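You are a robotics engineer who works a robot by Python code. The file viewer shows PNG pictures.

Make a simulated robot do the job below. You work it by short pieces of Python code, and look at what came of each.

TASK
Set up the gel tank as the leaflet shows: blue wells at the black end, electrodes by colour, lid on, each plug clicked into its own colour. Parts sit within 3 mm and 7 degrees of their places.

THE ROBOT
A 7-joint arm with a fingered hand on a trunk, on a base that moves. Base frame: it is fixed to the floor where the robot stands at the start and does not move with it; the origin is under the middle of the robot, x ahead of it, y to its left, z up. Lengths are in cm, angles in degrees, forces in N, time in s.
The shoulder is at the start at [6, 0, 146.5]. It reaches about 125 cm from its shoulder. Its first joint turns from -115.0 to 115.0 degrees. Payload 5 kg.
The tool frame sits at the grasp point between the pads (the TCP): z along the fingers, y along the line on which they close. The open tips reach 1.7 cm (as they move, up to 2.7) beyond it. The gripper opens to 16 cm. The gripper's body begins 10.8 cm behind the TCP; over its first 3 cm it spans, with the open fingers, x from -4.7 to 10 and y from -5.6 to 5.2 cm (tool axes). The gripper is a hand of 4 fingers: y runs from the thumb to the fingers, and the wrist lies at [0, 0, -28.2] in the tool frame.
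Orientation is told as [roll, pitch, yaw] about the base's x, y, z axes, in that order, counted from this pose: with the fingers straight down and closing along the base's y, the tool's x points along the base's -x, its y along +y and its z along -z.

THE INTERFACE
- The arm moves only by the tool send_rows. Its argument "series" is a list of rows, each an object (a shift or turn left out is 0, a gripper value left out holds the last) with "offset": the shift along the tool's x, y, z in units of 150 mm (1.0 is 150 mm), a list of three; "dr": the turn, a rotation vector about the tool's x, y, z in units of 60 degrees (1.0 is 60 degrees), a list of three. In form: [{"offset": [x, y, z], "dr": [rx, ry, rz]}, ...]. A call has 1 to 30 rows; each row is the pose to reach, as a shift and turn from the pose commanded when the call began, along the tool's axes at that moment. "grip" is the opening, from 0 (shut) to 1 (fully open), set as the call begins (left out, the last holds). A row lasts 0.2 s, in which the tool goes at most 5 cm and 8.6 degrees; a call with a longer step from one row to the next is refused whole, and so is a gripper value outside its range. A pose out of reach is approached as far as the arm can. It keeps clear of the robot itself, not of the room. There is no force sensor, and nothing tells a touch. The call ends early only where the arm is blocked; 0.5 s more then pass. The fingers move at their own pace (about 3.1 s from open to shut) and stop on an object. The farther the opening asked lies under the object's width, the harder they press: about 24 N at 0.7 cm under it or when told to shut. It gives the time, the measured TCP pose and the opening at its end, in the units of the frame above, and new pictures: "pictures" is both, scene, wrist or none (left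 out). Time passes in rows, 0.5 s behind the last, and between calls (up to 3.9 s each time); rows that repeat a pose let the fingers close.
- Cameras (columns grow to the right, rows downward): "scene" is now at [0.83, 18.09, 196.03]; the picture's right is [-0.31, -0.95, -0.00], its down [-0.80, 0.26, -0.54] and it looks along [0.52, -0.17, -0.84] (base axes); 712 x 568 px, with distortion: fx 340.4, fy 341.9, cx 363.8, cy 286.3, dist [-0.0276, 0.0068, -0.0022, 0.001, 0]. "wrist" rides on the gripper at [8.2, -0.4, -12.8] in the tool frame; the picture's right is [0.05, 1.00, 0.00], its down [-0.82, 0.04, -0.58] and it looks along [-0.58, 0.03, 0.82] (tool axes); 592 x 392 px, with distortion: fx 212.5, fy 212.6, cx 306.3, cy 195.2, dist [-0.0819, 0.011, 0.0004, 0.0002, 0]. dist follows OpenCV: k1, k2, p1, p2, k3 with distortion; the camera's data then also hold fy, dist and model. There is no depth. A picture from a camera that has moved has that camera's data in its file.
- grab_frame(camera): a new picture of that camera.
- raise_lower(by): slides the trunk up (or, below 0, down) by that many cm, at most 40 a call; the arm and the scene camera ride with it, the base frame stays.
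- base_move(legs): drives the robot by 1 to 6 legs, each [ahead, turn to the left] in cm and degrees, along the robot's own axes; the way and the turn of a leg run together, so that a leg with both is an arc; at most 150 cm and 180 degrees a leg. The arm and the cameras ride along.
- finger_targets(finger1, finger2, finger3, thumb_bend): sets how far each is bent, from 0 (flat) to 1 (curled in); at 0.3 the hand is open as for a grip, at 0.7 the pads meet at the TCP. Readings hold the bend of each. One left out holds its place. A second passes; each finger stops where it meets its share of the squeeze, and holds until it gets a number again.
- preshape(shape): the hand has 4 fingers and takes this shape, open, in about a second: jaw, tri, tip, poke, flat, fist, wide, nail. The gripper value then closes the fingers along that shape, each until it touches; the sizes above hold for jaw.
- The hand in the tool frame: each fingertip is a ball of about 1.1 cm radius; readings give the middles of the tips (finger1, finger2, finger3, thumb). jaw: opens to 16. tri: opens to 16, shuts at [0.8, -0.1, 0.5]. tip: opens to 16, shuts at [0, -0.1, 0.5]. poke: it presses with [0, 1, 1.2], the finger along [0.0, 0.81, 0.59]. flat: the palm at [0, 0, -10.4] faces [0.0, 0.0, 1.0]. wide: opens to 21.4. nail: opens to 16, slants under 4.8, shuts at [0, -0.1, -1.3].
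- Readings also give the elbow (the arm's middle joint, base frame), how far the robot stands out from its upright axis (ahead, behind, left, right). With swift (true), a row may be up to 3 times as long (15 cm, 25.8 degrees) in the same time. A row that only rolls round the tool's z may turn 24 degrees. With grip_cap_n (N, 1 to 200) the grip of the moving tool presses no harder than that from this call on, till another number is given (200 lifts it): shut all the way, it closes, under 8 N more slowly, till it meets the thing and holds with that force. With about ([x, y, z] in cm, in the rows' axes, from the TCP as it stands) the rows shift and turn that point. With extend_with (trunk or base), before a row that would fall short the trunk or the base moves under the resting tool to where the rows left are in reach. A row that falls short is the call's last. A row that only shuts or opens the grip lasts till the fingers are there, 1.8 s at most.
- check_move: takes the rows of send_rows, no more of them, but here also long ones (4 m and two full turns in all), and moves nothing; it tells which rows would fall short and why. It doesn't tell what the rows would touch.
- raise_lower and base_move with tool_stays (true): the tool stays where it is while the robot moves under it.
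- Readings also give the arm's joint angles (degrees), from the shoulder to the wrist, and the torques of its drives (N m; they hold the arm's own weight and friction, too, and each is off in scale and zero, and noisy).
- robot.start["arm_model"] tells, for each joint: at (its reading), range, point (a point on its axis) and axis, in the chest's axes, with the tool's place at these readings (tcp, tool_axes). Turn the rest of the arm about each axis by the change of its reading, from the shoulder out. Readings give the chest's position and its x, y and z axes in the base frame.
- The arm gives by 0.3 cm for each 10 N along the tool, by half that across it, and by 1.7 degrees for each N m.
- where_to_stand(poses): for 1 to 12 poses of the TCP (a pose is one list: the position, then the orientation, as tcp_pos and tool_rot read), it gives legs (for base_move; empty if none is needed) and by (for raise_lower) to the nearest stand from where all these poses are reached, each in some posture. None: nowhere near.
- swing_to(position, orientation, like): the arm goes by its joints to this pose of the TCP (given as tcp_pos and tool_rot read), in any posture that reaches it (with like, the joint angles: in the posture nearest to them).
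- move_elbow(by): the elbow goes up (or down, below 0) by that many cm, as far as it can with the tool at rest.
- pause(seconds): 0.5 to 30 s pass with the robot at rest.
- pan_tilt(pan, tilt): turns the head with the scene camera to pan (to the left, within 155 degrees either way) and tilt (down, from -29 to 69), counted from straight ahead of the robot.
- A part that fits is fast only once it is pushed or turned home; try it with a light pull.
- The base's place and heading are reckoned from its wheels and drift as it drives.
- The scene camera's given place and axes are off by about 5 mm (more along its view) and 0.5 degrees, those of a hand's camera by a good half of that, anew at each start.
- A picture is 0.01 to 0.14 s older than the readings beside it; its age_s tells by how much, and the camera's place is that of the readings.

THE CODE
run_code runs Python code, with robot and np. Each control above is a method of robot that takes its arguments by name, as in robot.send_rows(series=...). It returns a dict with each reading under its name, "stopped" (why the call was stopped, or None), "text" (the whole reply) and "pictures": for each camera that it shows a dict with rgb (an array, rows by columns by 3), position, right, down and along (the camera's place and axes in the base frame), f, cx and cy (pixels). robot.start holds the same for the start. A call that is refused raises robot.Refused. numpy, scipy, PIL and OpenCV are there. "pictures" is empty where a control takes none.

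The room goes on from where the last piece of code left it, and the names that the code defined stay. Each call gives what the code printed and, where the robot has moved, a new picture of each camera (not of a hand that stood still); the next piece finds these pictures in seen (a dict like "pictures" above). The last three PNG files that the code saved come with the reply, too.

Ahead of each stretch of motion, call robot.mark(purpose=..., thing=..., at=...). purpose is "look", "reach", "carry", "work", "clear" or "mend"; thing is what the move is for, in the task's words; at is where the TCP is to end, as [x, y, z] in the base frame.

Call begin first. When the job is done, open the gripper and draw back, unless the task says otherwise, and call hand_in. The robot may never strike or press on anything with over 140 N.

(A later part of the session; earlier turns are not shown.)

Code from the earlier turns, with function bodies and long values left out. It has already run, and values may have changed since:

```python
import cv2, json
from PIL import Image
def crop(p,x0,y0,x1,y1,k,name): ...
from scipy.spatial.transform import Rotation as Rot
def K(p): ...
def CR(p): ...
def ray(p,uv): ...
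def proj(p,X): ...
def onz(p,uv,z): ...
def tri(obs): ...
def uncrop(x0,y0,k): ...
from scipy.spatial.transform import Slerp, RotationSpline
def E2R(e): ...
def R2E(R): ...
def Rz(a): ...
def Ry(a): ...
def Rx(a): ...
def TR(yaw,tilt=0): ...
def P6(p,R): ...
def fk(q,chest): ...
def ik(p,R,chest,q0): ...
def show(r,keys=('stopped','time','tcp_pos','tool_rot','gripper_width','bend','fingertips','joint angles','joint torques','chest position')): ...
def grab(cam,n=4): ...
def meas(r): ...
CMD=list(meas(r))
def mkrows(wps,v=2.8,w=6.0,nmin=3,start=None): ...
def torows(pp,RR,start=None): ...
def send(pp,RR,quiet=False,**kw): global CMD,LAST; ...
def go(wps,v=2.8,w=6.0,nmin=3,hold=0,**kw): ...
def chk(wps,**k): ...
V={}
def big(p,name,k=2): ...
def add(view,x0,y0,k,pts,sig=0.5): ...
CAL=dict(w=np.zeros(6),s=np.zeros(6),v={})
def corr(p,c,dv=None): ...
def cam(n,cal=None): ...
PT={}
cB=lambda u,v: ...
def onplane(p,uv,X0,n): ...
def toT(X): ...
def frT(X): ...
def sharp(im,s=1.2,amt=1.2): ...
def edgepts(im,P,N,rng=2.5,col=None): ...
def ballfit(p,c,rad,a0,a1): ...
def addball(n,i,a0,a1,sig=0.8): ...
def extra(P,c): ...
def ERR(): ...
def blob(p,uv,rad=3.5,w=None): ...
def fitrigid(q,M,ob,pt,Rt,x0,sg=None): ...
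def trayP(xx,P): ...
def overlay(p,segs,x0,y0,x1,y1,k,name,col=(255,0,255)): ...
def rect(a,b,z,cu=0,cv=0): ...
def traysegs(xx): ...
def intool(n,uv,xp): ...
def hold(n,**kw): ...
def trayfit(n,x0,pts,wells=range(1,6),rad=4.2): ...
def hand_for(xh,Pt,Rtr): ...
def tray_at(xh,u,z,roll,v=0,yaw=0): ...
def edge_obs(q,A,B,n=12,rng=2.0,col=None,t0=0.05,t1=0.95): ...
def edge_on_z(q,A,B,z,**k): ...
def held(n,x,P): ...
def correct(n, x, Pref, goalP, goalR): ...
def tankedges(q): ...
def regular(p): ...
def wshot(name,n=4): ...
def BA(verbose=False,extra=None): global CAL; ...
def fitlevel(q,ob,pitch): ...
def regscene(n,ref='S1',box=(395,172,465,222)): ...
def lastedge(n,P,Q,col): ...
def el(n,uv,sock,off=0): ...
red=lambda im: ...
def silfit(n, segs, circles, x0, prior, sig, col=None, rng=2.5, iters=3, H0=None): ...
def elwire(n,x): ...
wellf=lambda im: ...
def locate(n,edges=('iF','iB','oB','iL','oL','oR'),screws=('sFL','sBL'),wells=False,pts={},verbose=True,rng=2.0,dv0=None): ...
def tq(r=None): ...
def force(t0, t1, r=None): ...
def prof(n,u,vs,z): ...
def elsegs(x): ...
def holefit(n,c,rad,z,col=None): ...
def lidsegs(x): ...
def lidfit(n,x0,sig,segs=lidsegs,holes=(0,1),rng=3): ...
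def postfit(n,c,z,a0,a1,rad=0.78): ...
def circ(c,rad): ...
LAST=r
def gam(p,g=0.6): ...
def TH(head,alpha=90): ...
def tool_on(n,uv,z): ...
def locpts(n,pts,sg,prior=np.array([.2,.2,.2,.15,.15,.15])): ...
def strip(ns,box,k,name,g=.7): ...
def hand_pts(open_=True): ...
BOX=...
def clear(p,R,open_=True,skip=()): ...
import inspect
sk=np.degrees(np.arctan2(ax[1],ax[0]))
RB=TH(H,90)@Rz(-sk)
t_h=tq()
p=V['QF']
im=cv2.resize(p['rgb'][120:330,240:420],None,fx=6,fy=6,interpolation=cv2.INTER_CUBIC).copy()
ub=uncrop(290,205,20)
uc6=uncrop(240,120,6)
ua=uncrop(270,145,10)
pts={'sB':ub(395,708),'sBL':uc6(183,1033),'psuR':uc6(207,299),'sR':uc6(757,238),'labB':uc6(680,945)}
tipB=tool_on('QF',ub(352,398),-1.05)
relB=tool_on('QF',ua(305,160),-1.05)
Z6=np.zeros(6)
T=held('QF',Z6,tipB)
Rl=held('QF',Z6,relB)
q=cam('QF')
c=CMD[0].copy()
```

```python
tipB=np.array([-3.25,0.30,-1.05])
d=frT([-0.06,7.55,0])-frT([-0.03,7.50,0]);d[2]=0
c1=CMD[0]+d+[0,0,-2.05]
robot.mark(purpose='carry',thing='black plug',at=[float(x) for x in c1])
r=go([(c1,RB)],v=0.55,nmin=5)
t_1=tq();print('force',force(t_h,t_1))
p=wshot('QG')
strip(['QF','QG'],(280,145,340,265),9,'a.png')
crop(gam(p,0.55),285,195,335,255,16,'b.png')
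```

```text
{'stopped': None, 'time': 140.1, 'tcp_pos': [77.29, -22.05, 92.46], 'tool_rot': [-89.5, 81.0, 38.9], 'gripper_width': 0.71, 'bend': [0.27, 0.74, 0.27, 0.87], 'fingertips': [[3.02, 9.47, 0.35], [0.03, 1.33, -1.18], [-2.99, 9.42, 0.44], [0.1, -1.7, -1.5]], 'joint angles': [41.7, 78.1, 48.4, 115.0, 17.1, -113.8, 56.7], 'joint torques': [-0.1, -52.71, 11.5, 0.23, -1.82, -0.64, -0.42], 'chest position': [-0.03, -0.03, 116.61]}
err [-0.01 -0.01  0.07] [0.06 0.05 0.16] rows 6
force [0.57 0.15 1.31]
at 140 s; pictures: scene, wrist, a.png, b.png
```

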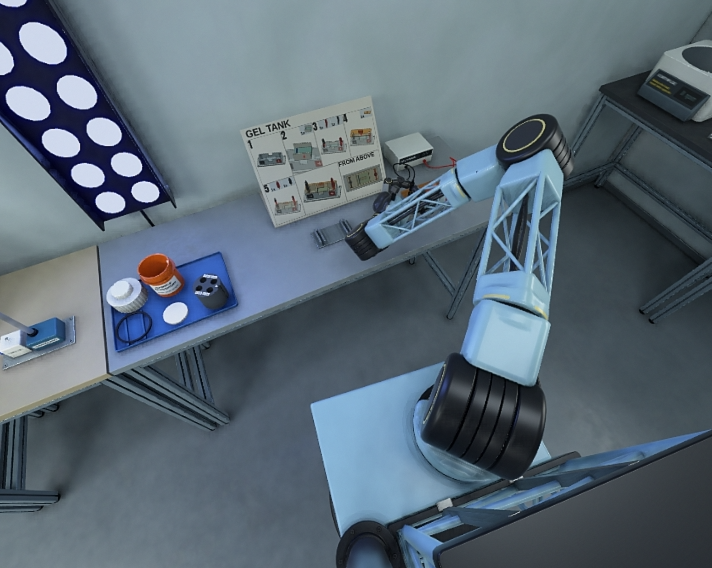

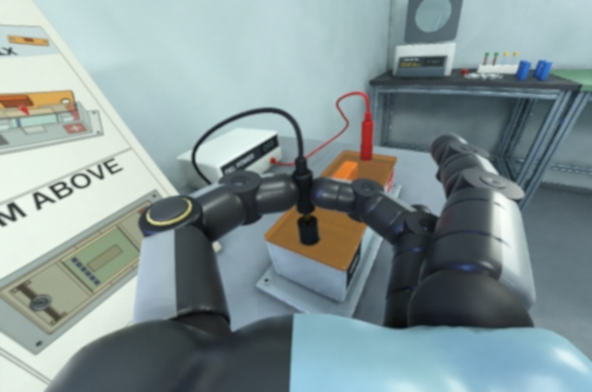

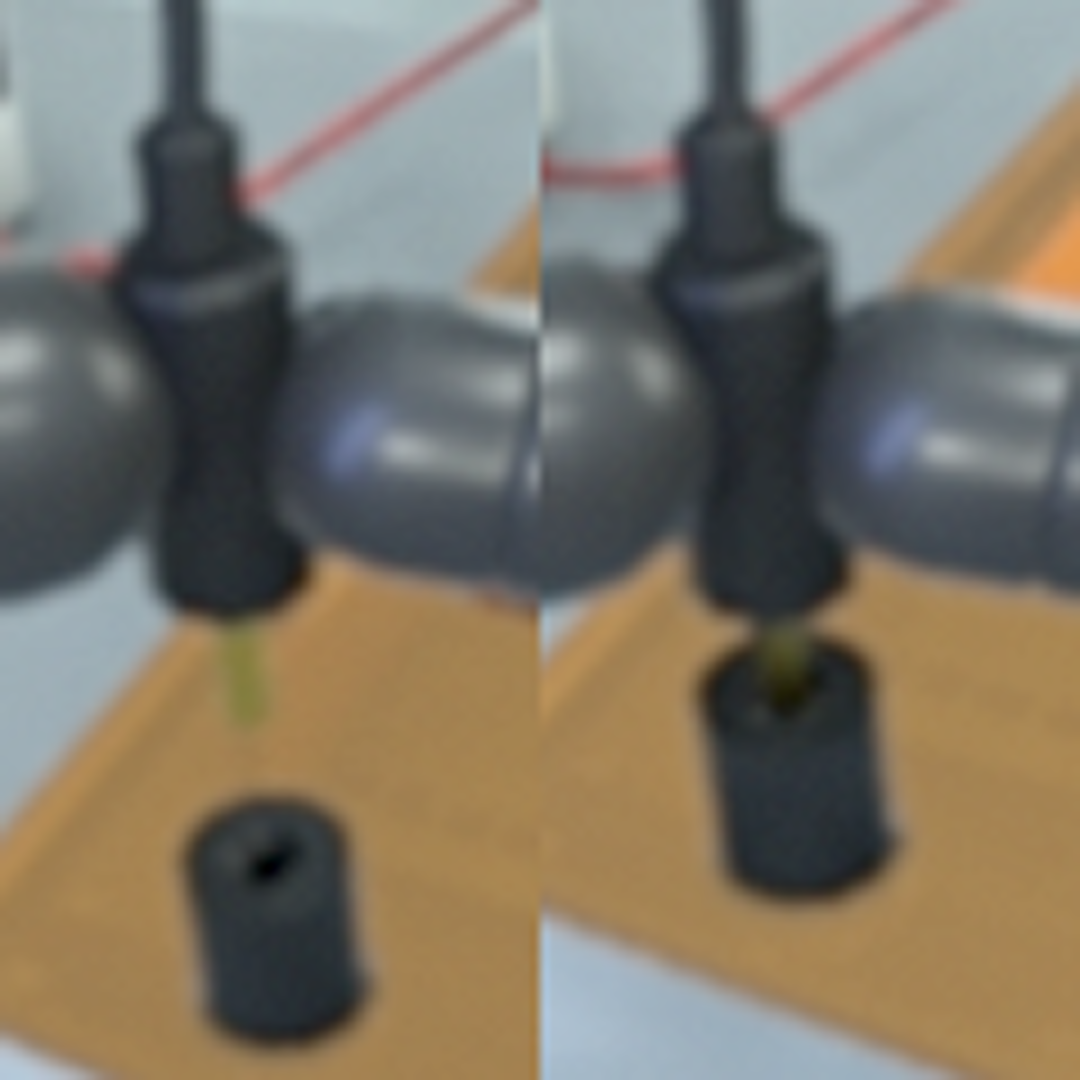

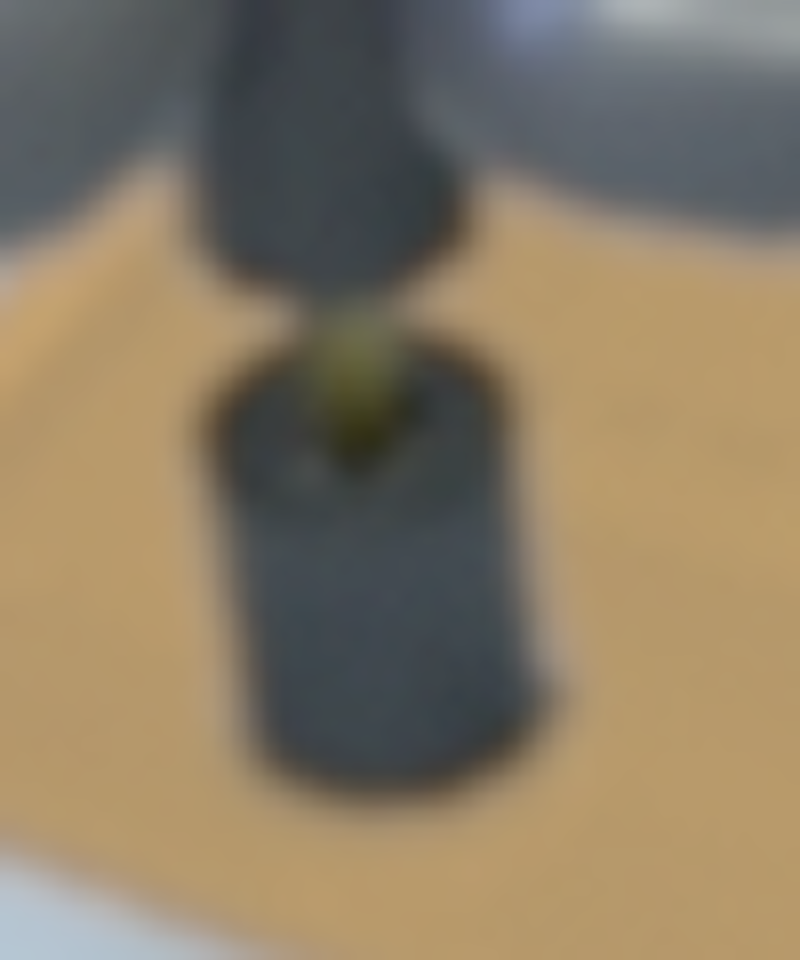

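```python
for n in ['PG','PH','PI','PJ','PK','PL','QF','QG']:
    print(n,np.round(V[n]['tcp'][0],2),np.round(V[n]['cmd'][0],2))
strip(['PH','PI','PJ','PK','QG'],(280,145,340,265),6,'a.png')
```

```text
PG [ 79.95 -36.2   94.33] [ 80.13 -36.11  94.38]
PH [ 80.11 -36.31  92.26] [ 80.17 -36.15  92.28]
PI [ 79.92 -36.33  91.34] [ 80.17 -36.15  91.03]
PJ [ 79.91 -36.32  91.22] [ 80.17 -36.15  90.53]
PK [ 80.   -36.3   91.49] [ 80.17 -36.15  91.73]
PL [ 73.89 -37.53  94.02] [ 74.11 -37.47  94.18]
QF [ 77.16 -22.17  94.28] [ 77.34 -22.09  94.44]
QG [ 77.16 -22.09  92.38] [ 77.3  -22.04  92.39]
at 140 s; pictures: a.png
```

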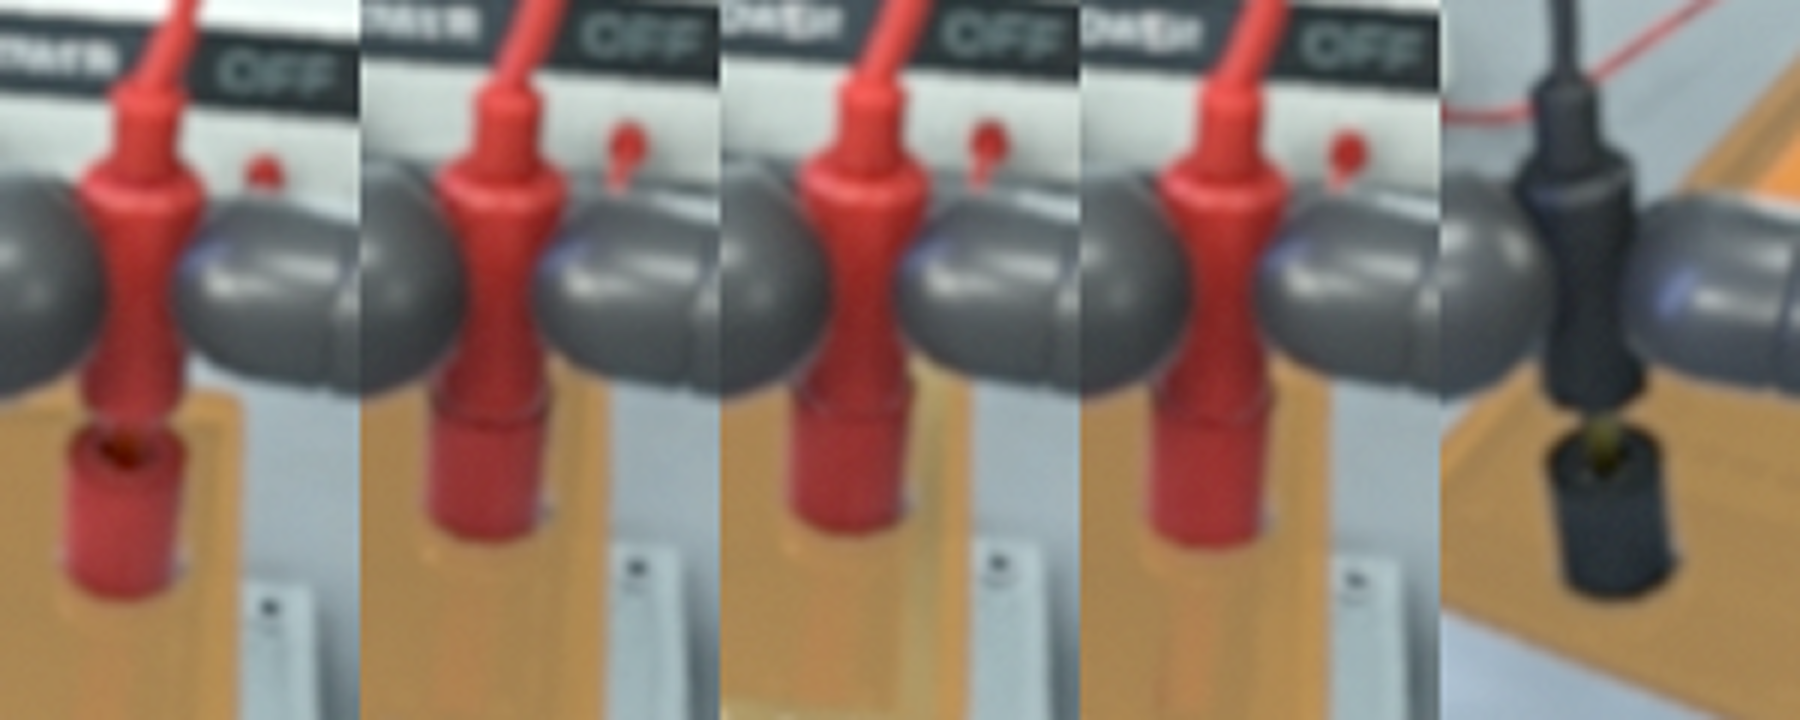

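```python
tgt=c1+[0,0,-1.85]
robot.mark(purpose='work',thing='black plug',at=[float(x) for x in tgt])
r=go([(tgt,RB)],v=0.4,nmin=6)
t_2=tq();print('force',force(t_1,t_2))
p=wshot('QH')
strip(['QG','QH','PJ'],(280,145,340,265),9,'a.png')
crop(gam(p,0.45),285,190,335,250,16,'b.png')
```

```text
{'stopped': None, 'time': 141.7, 'tcp_pos': [77.2, -22.05, 91.23], 'tool_rot': [-90.0, 80.7, 38.3], 'gripper_width': 0.7, 'bend': [0.27, 0.74, 0.27, 0.87], 'fingertips': [[3.02, 9.47, 0.35], [0.03, 1.33, -1.18], [-2.99, 9.42, 0.44], [0.1, -1.7, -1.5]], 'joint angles': [41.2, 79.4, 47.5, 114.1, 16.3, -113.8, 57.4], 'joint torques': [1.3, -38.4, 5.27, 2.17, 2.76, 2.31, -0.46], 'chest position': [-0.07, -0.05, 116.45]}
err [-0.1  -0.01  0.69] [ 0.19 -0.24  0.05] rows 7
force [ 5.31  1.95 19.2 ]
at 142 s; pictures: scene, wrist, a.png, b.png
```

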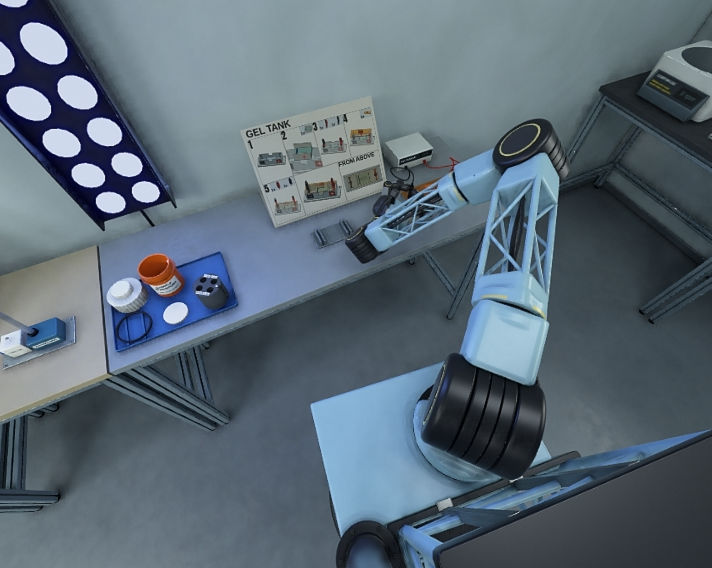

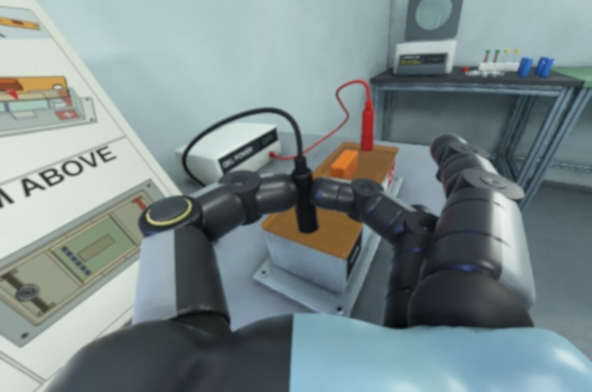

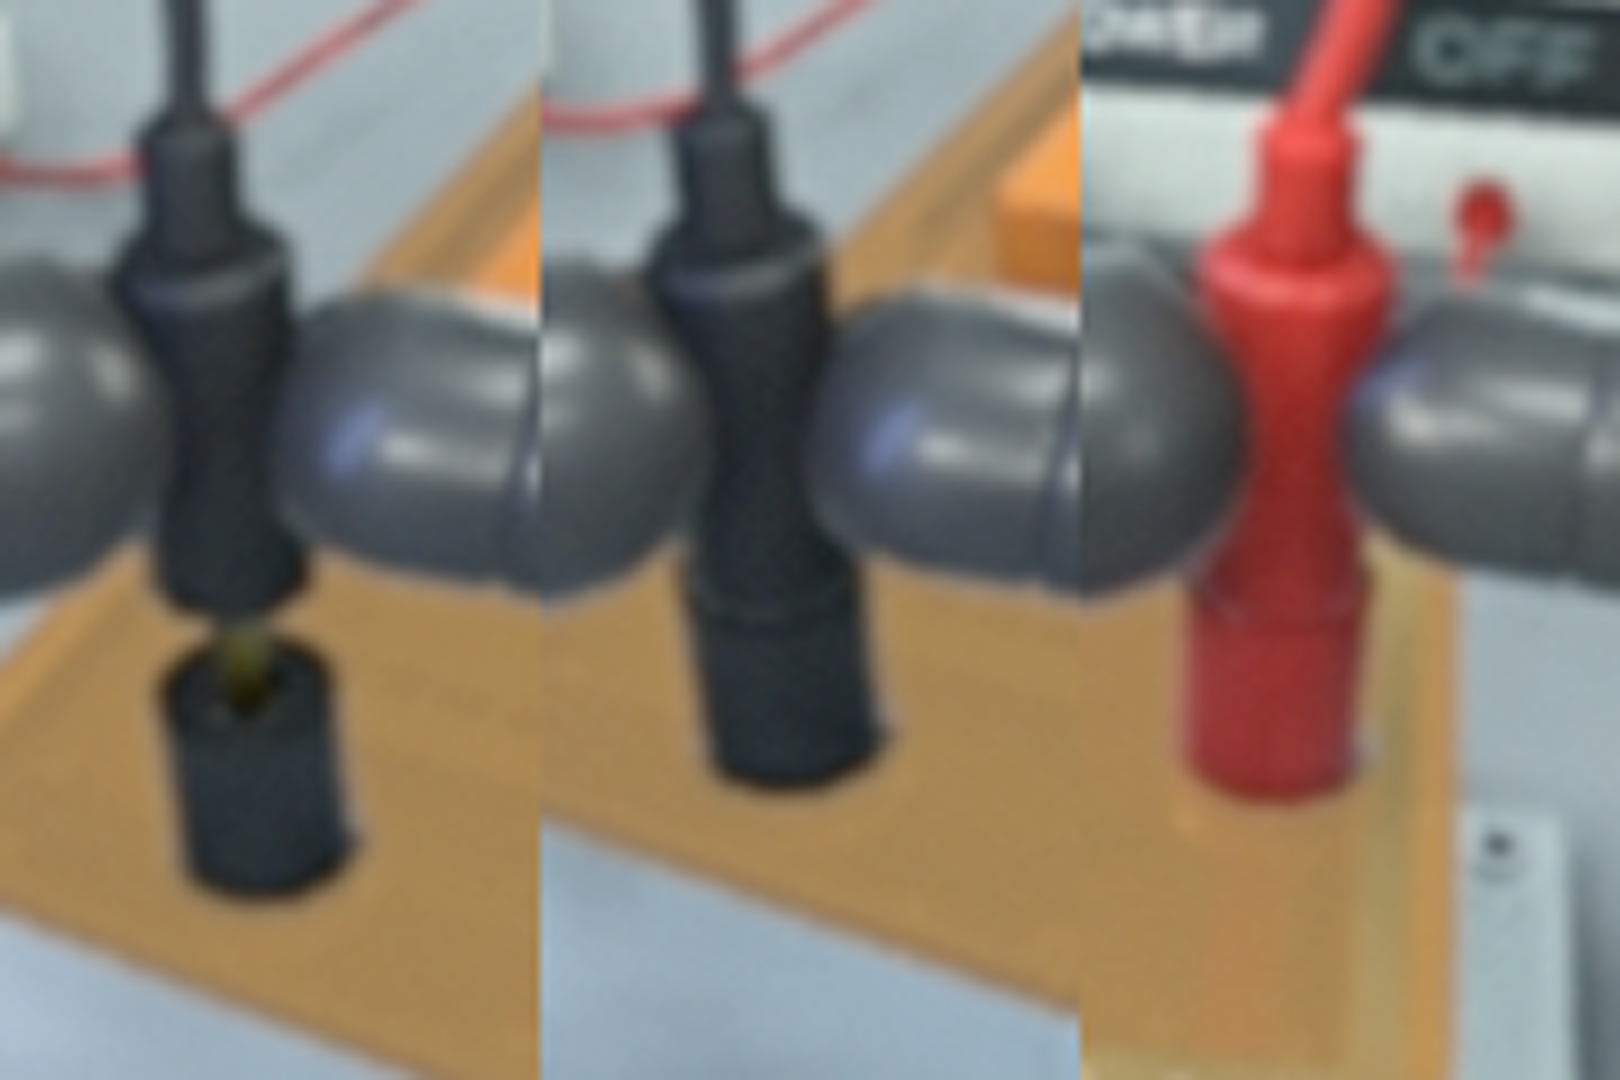

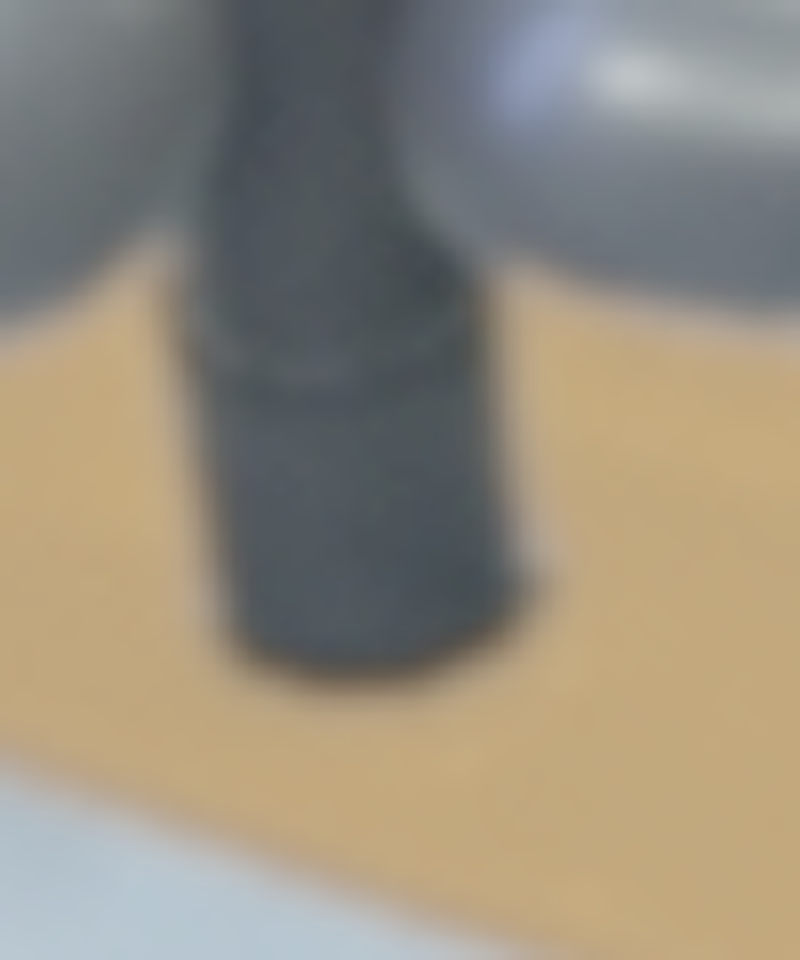

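```python
tgt=c1+[0,0,-0.62]
robot.mark(purpose='work',thing='black plug',at=[float(x) for x in tgt])
r=go([(tgt,RB)],v=0.4,nmin=4)
t_3=tq();print('force',force(t_1,t_3))
p=wshot('QI')
strip(['QH','QI','PK'],(280,145,340,265),9,'a.png')
A=np.hstack([cv2.resize(gam(V[n],0.45)[190:250,285:335],None,fx=14,fy=14,interpolation=cv2.INTER_CUBIC) for n in('QH','QI')]);Image.fromarray(A).save('b.png')
A=np.hstack([cv2.resize(V[n]['rgb'][90:320,240:410],None,fx=5,fy=5,interpolation=cv2.INTER_CUBIC) for n in('QH','QI')]);Image.fromarray(A).save('c.png')
```

```text
{'stopped': None, 'time': 143.0, 'tcp_pos': [77.26, -22.2, 91.69], 'tool_rot': [-89.0, 81.1, 39.2], 'gripper_width': 0.7, 'bend': [0.27, 0.74, 0.27, 0.87], 'fingertips': [[3.02, 9.47, 0.35], [0.03, 1.33, -1.18], [-2.99, 9.42, 0.44], [0.1, -1.7, -1.5]], 'joint angles': [41.4, 78.7, 47.9, 114.6, 16.9, -113.8, 57.1], 'joint torques': [-0.03, -54.89, 12.2, -2.67, -2.29, -1.22, -0.49], 'chest position': [0.04, 0.02, 116.44]}
err [-0.04 -0.16 -0.08] [ 0.06  0.17 -0.04] rows 5
force [-2.1   2.05 -2.8 ]
at 143 s; pictures: scene, wrist, a.png, b.png, c.png
```

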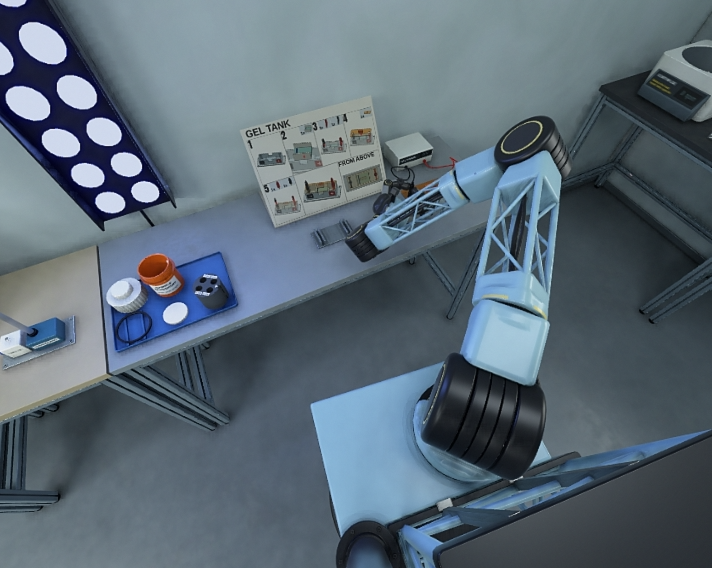

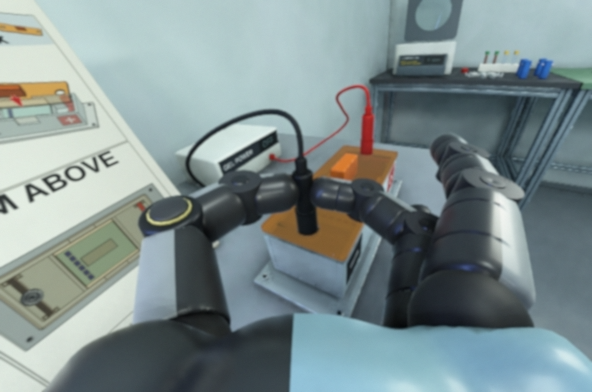

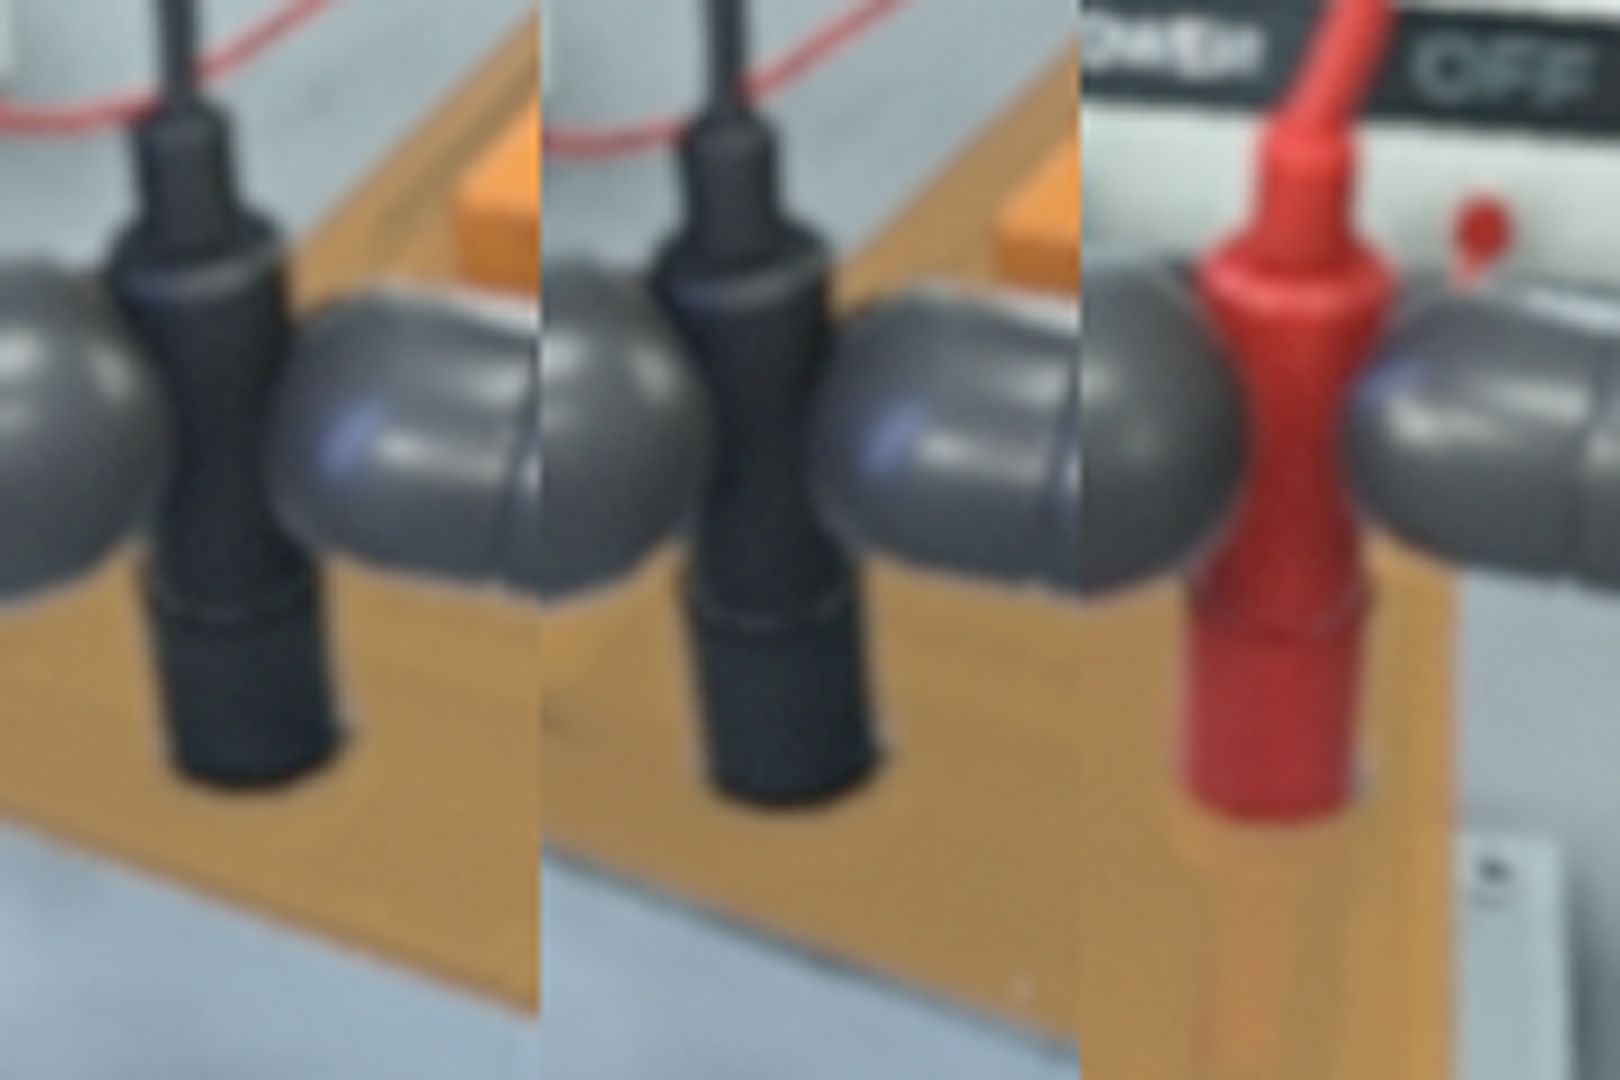

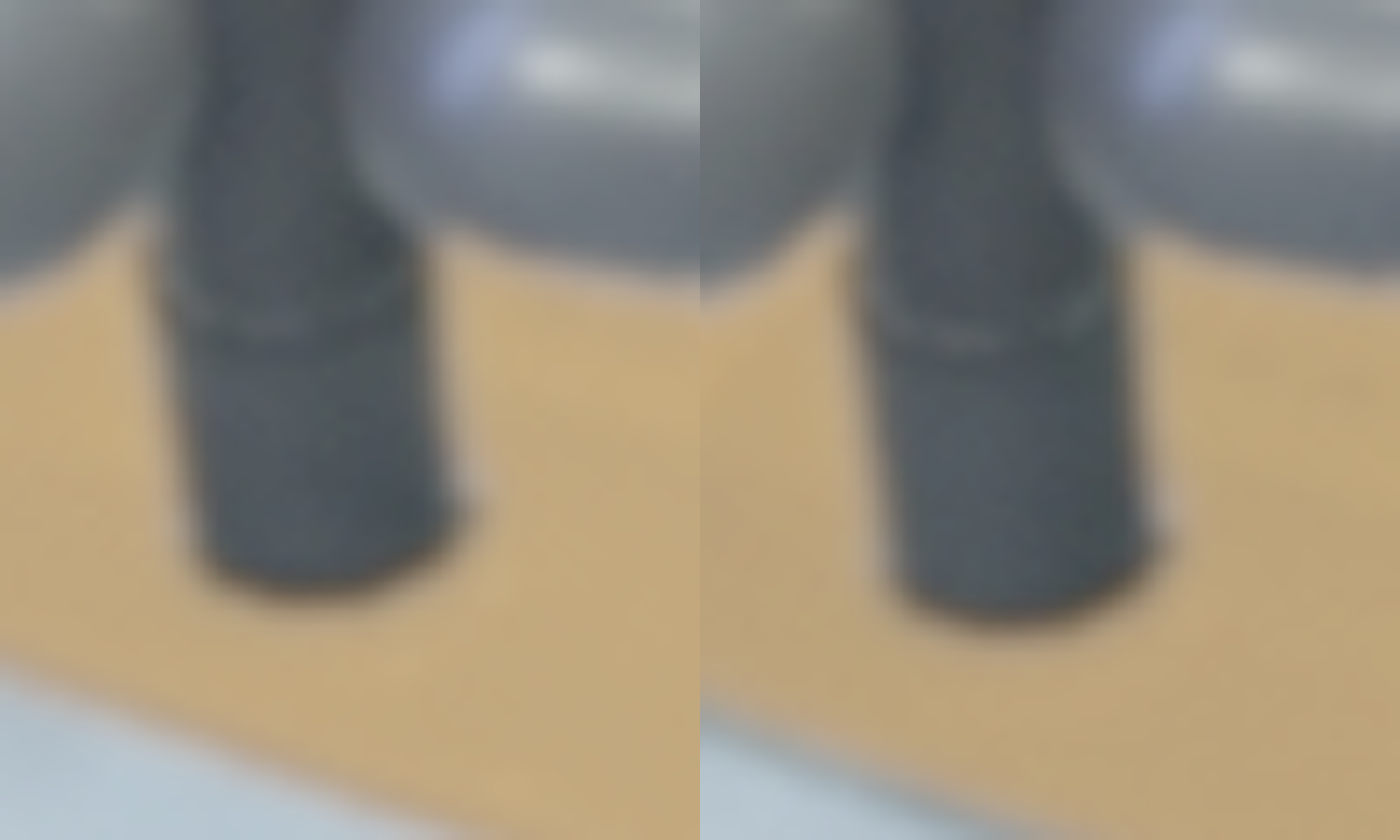

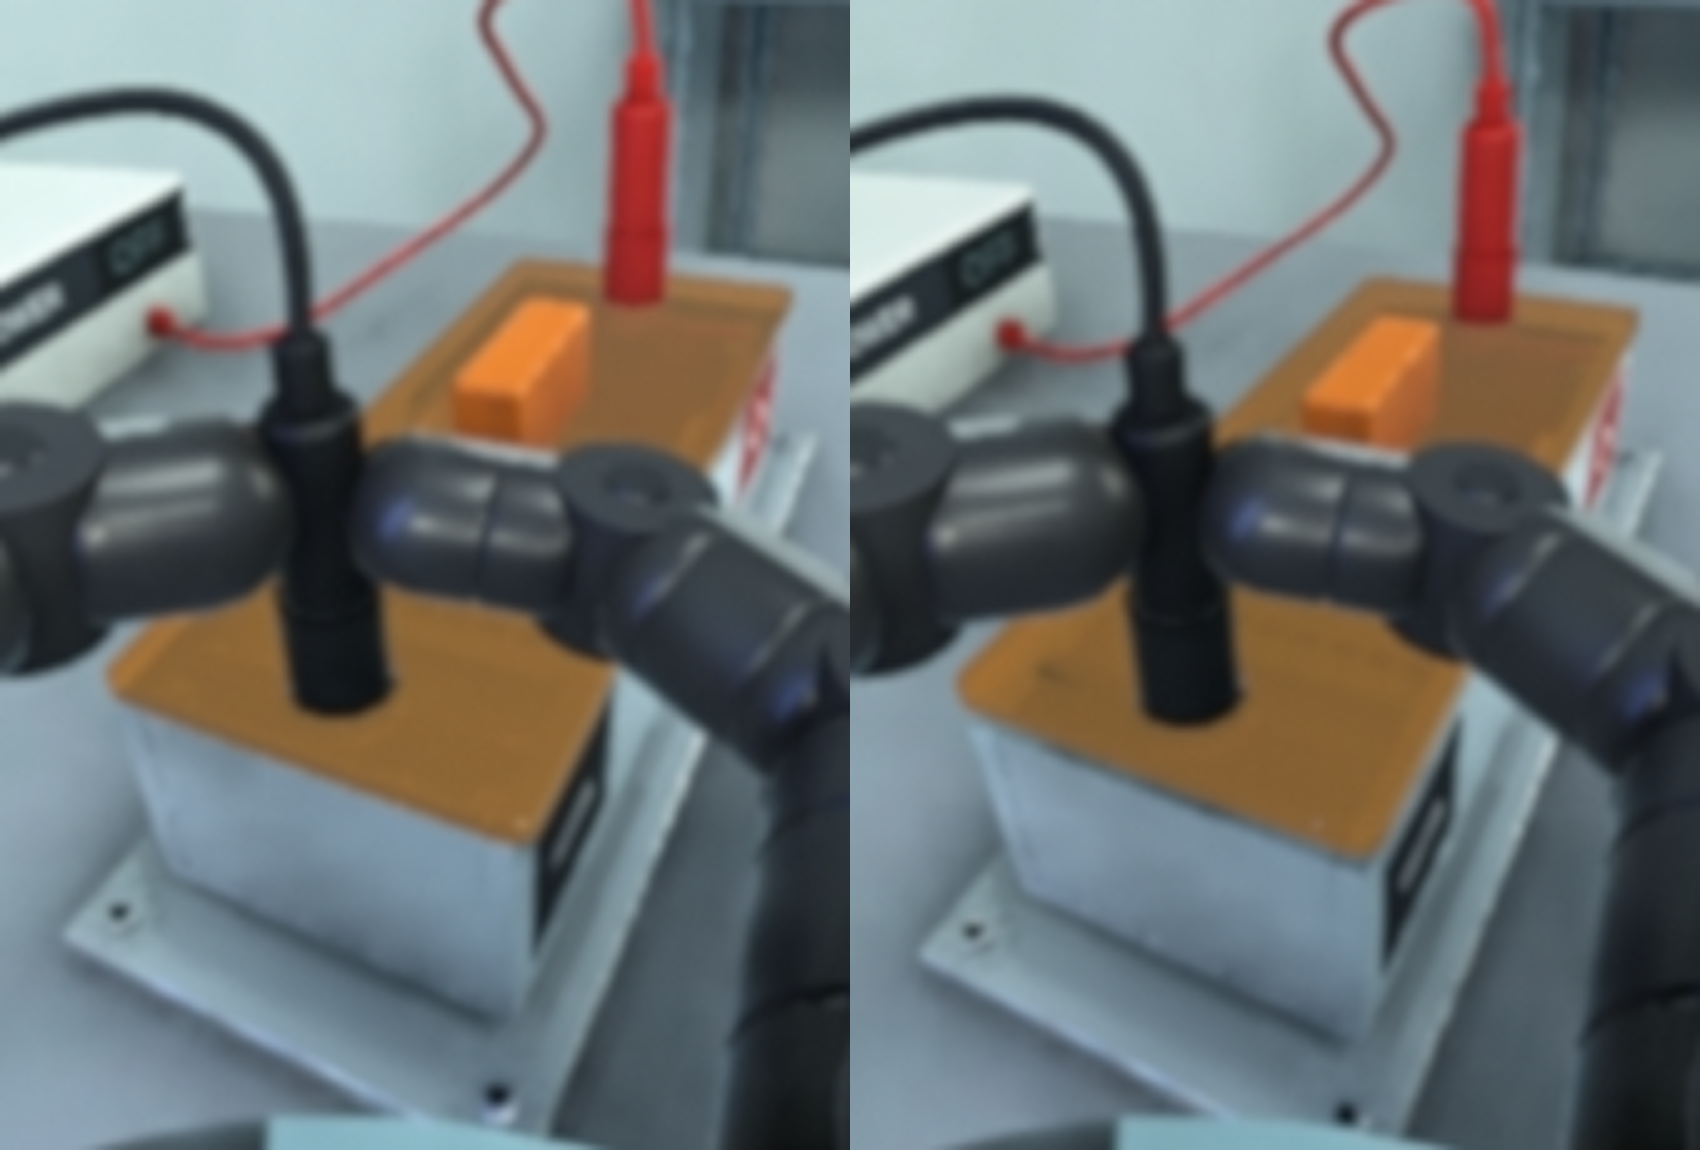

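```python
tgt=c1+[0,0,-1.3]
robot.mark(purpose='work',thing='black plug',at=[float(x) for x in tgt])
r=go([(tgt,RB)],v=0.4,nmin=4)
t_4=tq();print('force',force(t_1,t_4))
p=wshot('QJ')
A=np.hstack([cv2.resize(V[n]['rgb'][90:320,240:410],None,fx=4,fy=4,interpolation=cv2.INTER_CUBIC) for n in('QH','QI','QJ')]);Image.fromarray(A).save('c.png')
A=np.hstack([cv2.resize(V[n]['rgb'][190:290,250:370],None,fx=8,fy=8,interpolation=cv2.INTER_CUBIC) for n in('QH','QJ')]);Image.fromarray(A).save('b.png')
```

```text
{'stopped': None, 'time': 144.1, 'tcp_pos': [77.23, -22.11, 91.13], 'tool_rot': [-89.8, 80.8, 38.6], 'gripper_width': 0.7, 'bend': [0.27, 0.74, 0.27, 0.87], 'fingertips': [[3.02, 9.47, 0.35], [0.03, 1.33, -1.18], [-2.99, 9.42, 0.44], [0.1, -1.7, -1.5]], 'joint angles': [41.2, 79.1, 47.5, 114.2, 16.6, -113.8, 57.3], 'joint torques': [3.5, -50.14, 9.63, -0.86, -0.51, -0.32, -0.45], 'chest position': [0.01, 0.03, 116.46]}
err [-0.07 -0.07  0.04] [ 0.15 -0.14  0.15] rows 4
force [0.12 4.61 4.21]
at 144 s; pictures: scene, wrist, b.png
```

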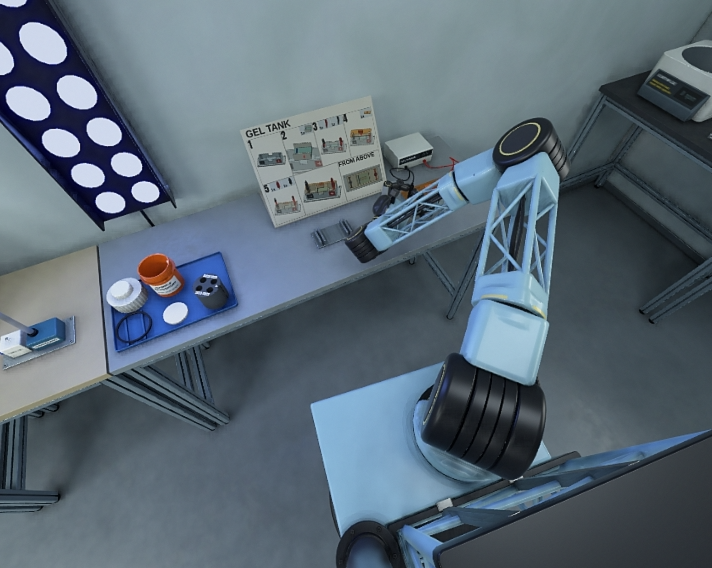

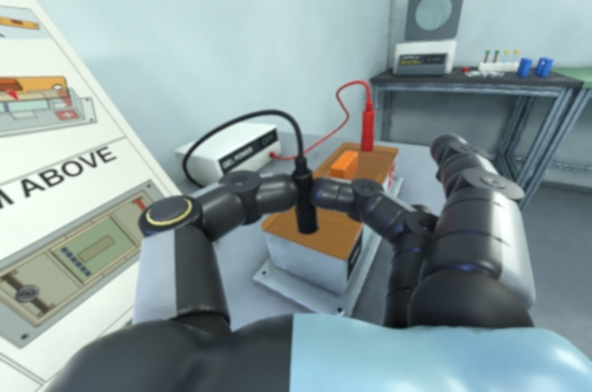

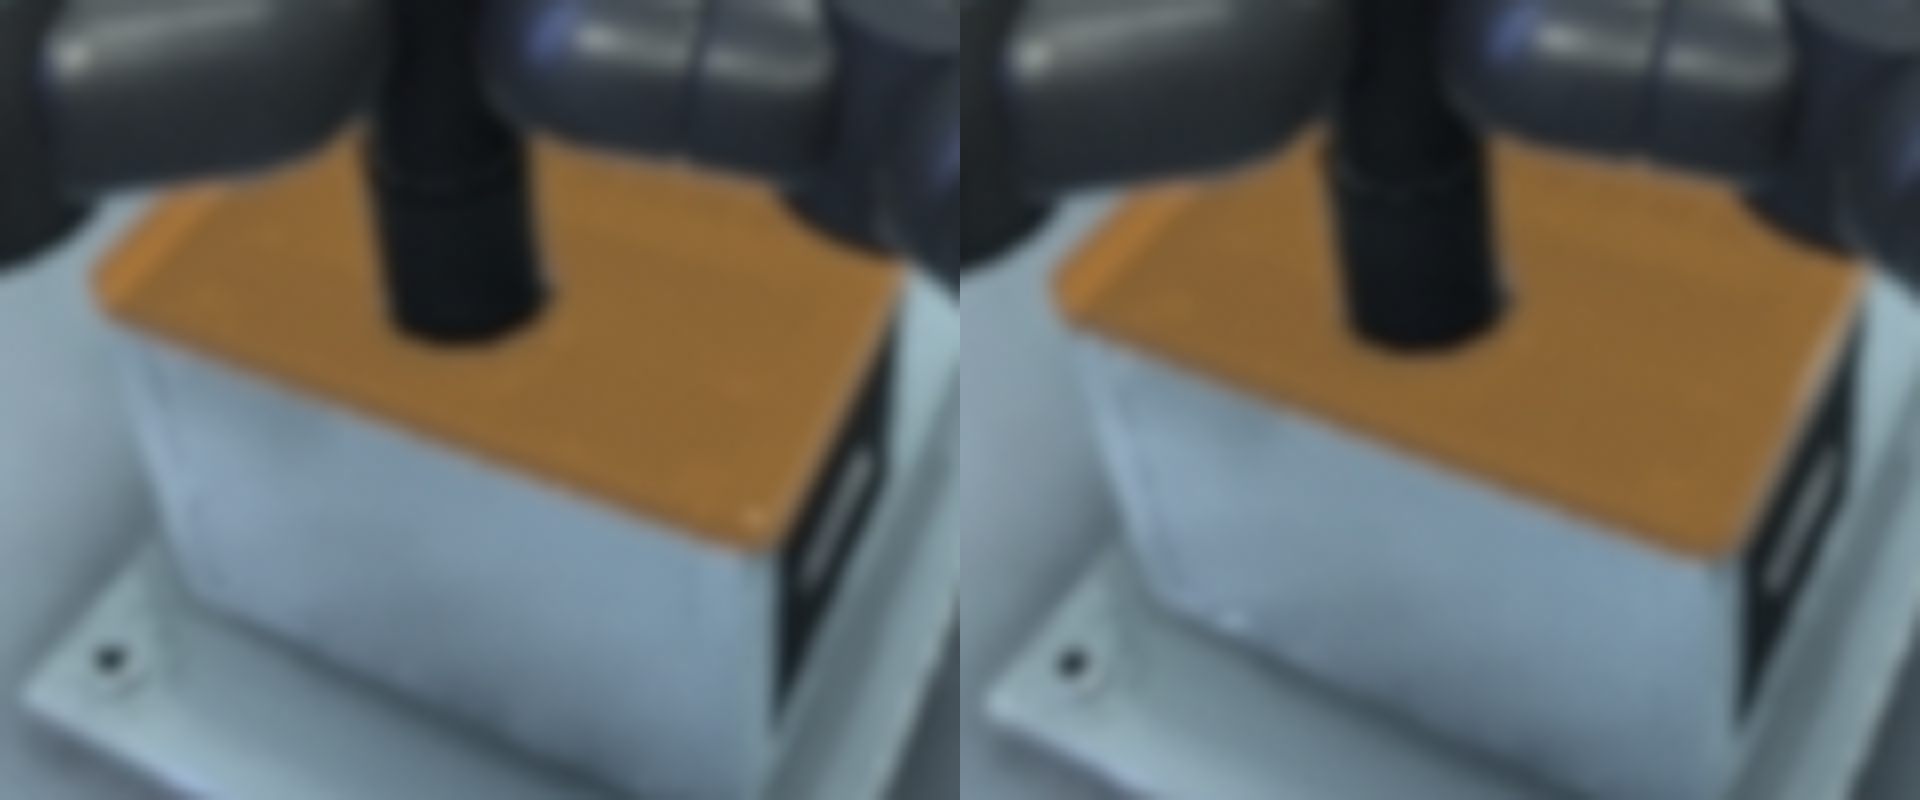

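```python
BOX['plugB']=([-0.7,6.85,89],[0.6,8.2,93.6])
c=CMD[0].copy();zb=-RB[:,2]
Rm=TH(-55,88)@Rz(-sk*0.8)
seq=[(0,0.15),(0,0.2),(0.3,0.3),(1.2,0.6),(2.6,1.2),(4.2,2.0),(6.0,3.0)]
pp1=np.array([c+zb*b+[0,0,u] for b,u in seq]);s1=Slerp([0,1],Rot.from_matrix([RB,Rm]))
RR1=np.array([s1(t).as_matrix() for t in (0,0,0,0,0.2,0.55,1)])
for p_,R_ in zip(pp1,RR1):
    cc=clear(p_,R_,True);print(np.round(toT(p_),1),{k:(v[0] if isinstance(v,tuple) else v) for k,v in cc.items()})
print(robot.check_move(series=torows(pp1,RR1))['text'])
Rf=TH(-28,72);pf=frT([-12.0,9.0,102.0])
pp2,RR2=mkrows([(pf,Rf)],v=2.2,w=5,start=[pp1[-1],RR1[-1]])
for p_,R_ in zip(pp2,RR2):
    cc=clear(p_,R_,True);print(np.round(toT(p_),1),{k:(v[0] if isinstance(v,tuple) else v) for k,v in cc.items()})
print(robot.check_move(series=torows(np.vstack([pp1,pp2]),np.concatenate([RR1,RR2])))['text'])
# where the tank would fall in the wrist picture at the end
w0=V['QJ'];pt,Rt=w0['tcp'];q=dict(w0);M=Rf@Rt.T
q['position']=pf+M@(np.array(w0['position'])-pt)
for k in('right','down','along'):q[k]=M@np.array(w0[k])
for k in ['sB','sR','sFL','sFR','labB','labR','v2']:print(k,np.round(proj(q,PT[k])[0]))
```

```text
[ 0.4  6.7 91.2] {'tank': 1.48, 'plate': 4.71, 'handle': 3.91, 'postB': 0.77, 'plugR': 12.05, 'rack': 5.58, 'plugB': 0.33, 'table': 3.06}
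[ 0.4  6.7 91.3] {'tank': 1.53, 'plate': 4.75, 'handle': 3.92, 'postB': 0.81, 'plugR': 12.04, 'rack': 5.61, 'plugB': 0.33, 'table': 3.11}
[ 0.3  6.9 91.4] {'tank': 1.67, 'plate': 4.93, 'handle': 4.23, 'postB': 0.98, 'plugR': 12.32, 'rack': 5.65, 'plugB': 0.46, 'table': 3.21}
[-0.2  7.7 91.7] {'tank': 2.08, 'plate': 5.49, 'handle': 5.16, 'postB': 1.51, 'plugR': 13.18, 'rack': 5.81, 'plugB': 0.9, 'table': 3.51}
[-0.9  8.9 92.3] {'tank': 2.88, 'plate': 6.59, 'handle': 6.62, 'postB': 2.47, 'plugR': 14.37, 'rack': 6.65, 'plugB': 1.69, 'table': 4.19}
[-1.7 10.3 93.1] {'tank': 3.97, 'plate': 7.95, 'handle': 8.31, 'postB': 3.93, 'plugR': 15.64, 'rack': 6.69, 'plugB': 2.92, 'table': 5.15}
[-2.6 11.9 94.1] {'tank': 5.58, 'plate': 9.58, 'handle': 10.27, 'postB': 5.8, 'plugR': 16.94, 'rack': 7.4, 'plugB': 4.48, 'table': 6.34}
every row is in reach
fingertips at the last pose, as now bent (base frame): [[66.7, -24.5, 95.7], [71.7, -17.4, 93.9], [67.1, -23.8, 89.8], [73.7, -15.2, 94.2]]
[-2.9 11.8 94.4] {'tank': 5.91, 'plate': 10.11, 'handle': 10.39, 'postB': 6.13, 'plugR': 16.89, 'rack': 8.0, 'plugB': 4.69, 'table': 6.73}
[-3.9 11.4 95.2] {'tank': 6.94, 'plate': 11.56, 'handle': 10.87, 'postB': 7.23, 'plugR': 16.76, 'rack': 9.88, 'plugB': 5.36, 'table': 7.86}
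[-5.3 11.  96.4] {'tank': 8.45, 'plate': 13.03, 'handle': 11.71, 'postB': 8.4, 'plugR': 16.66, 'rack': 12.5, 'plugB': 6.11, 'table': 9.34}
[-6.6 10.6 97.5] {'tank': 9.9, 'plate': 14.28, 'handle': 12.75, 'postB': 9.69, 'plugR': 16.73, 'rack': 15.21, 'plugB': 7.23, 'table': 10.79}
[-8.  10.2 98.6] {'tank': 11.17, 'plate': 15.52, 'handle': 13.95, 'postB': 11.15, 'plugR': 16.97, 'rack': 16.92, 'plugB': 8.61, 'table': 12.22}
[-9.3  9.8 99.7] {'tank': 12.6, 'plate': 16.86, 'handle': 15.25, 'postB': 12.74, 'plugR': 17.35, 'rack': 18.71, 'plugB': 10.15, 'table': 13.63}
[-10.7   9.4 100.9] {'tank': 14.15, 'plate': 18.29, 'handle': 16.64, 'postB': 14.4, 'plugR': 17.86, 'rack': 20.61, 'plugB': 11.8, 'table': 15.0}
[-11.7   9.1 101.7] {'tank': 15.36, 'plate': 19.43, 'handle': 17.73, 'postB': 15.68, 'plugR': 18.3, 'rack': 22.1, 'plugB': 13.09, 'table': 16.01}
[-12.   9. 102.] {'tank': 15.77, 'plate': 19.82, 'handle': 18.09, 'postB': 16.12, 'plugR': 18.46, 'rack': 22.61, 'plugB': 13.53, 'table': 16.34}
every row is in reach
fingertips at the last pose, as now bent (base frame): [[62.6, -31.0, 104.6], [63.1, -22.4, 102.3], [60.9, -30.3, 98.9], [63.8, -19.5, 102.3]]
sB [275. 179.]
sR [357. 150.]
sFL [271. 226.]
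sFR [370. 185.]
labB [291. 209.]
labR [358. 183.]
v2 [304. 189.]
at 144 s; pictures: scene, wrist
```

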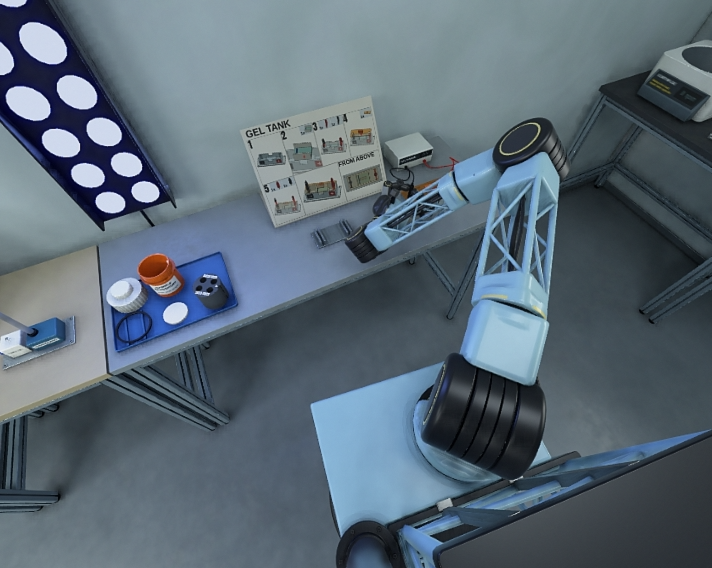

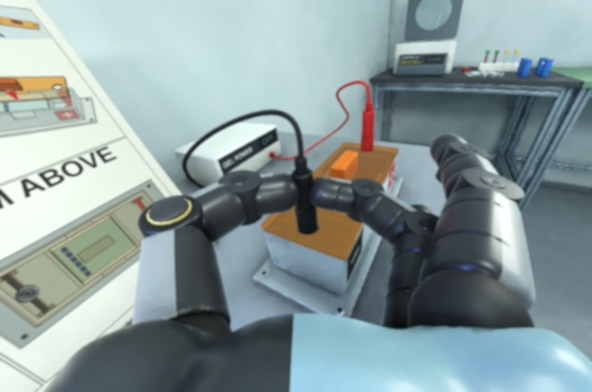

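```python
robot.mark(purpose='clear',thing='black plug',at=[float(x) for x in pf])
r=send(pp1,RR1,grip=2.2/16)
if not r['stopped']:
    r=go([(pf,Rf)],v=1.6,w=3.5,grip=1.0)
p=wshot('QK',6)
big(p,'a.png',2)
crop(p,235,95,405,250,7,'b.png')
s=grab('scene',4);crop(s,330,110,520,260,7,'c.png')
```

```text
{'stopped': None, 'time': 146.2, 'tcp_pos': [73.58, -17.33, 93.93], 'tool_rot': [-74.0, 82.7, 59.1], 'gripper_width': 2.27, 'bend': [0.02, 0.7, 0.01, 0.55], 'fingertips': [[2.97, 12.39, -1.43], [-0.02, 2.21, -1.24], [-2.99, 12.52, -1.47], [0.02, -2.32, -1.5]], 'joint angles': [37.1, 71.8, 44.4, 123.8, 23.1, -114.0, 62.7], 'joint torques': [-1.07, -51.34, 9.65, -0.23, -1.75, -1.21, -0.51], 'chest position': [0.03, 0.09, 116.8]}
err [-0.    0.   -0.16] [-0.12  0.13 -0.02] rows 7
{'stopped': None, 'time': 149.0, 'tcp_pos': [64.56, -21.66, 101.89], 'tool_rot': [-0.5, 72.0, 159.8], 'gripper_width': 15.97, 'bend': [0.02, 0.3, 0.01, 0.3], 'fingertips': [[2.97, 12.39, -1.43], [0.02, 9.12, 0.68], [-2.99, 12.52, -1.47], [-0.02, -9.33, 0.4]], 'joint angles': [57.5, 40.3, 39.8, 146.4, 2.9, -70.9, 64.3], 'joint torques': [-0.19, -38.41, 3.33, -3.8, -1.62, -1.16, -0.35], 'chest position': [0.03, -0.01, 116.57]}
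err [-0.11 -0.15 -0.11] [ 0.15 -0.05  0.03] rows 12
at 149 s; pictures: scene, wrist, a.png, b.png, c.png
```

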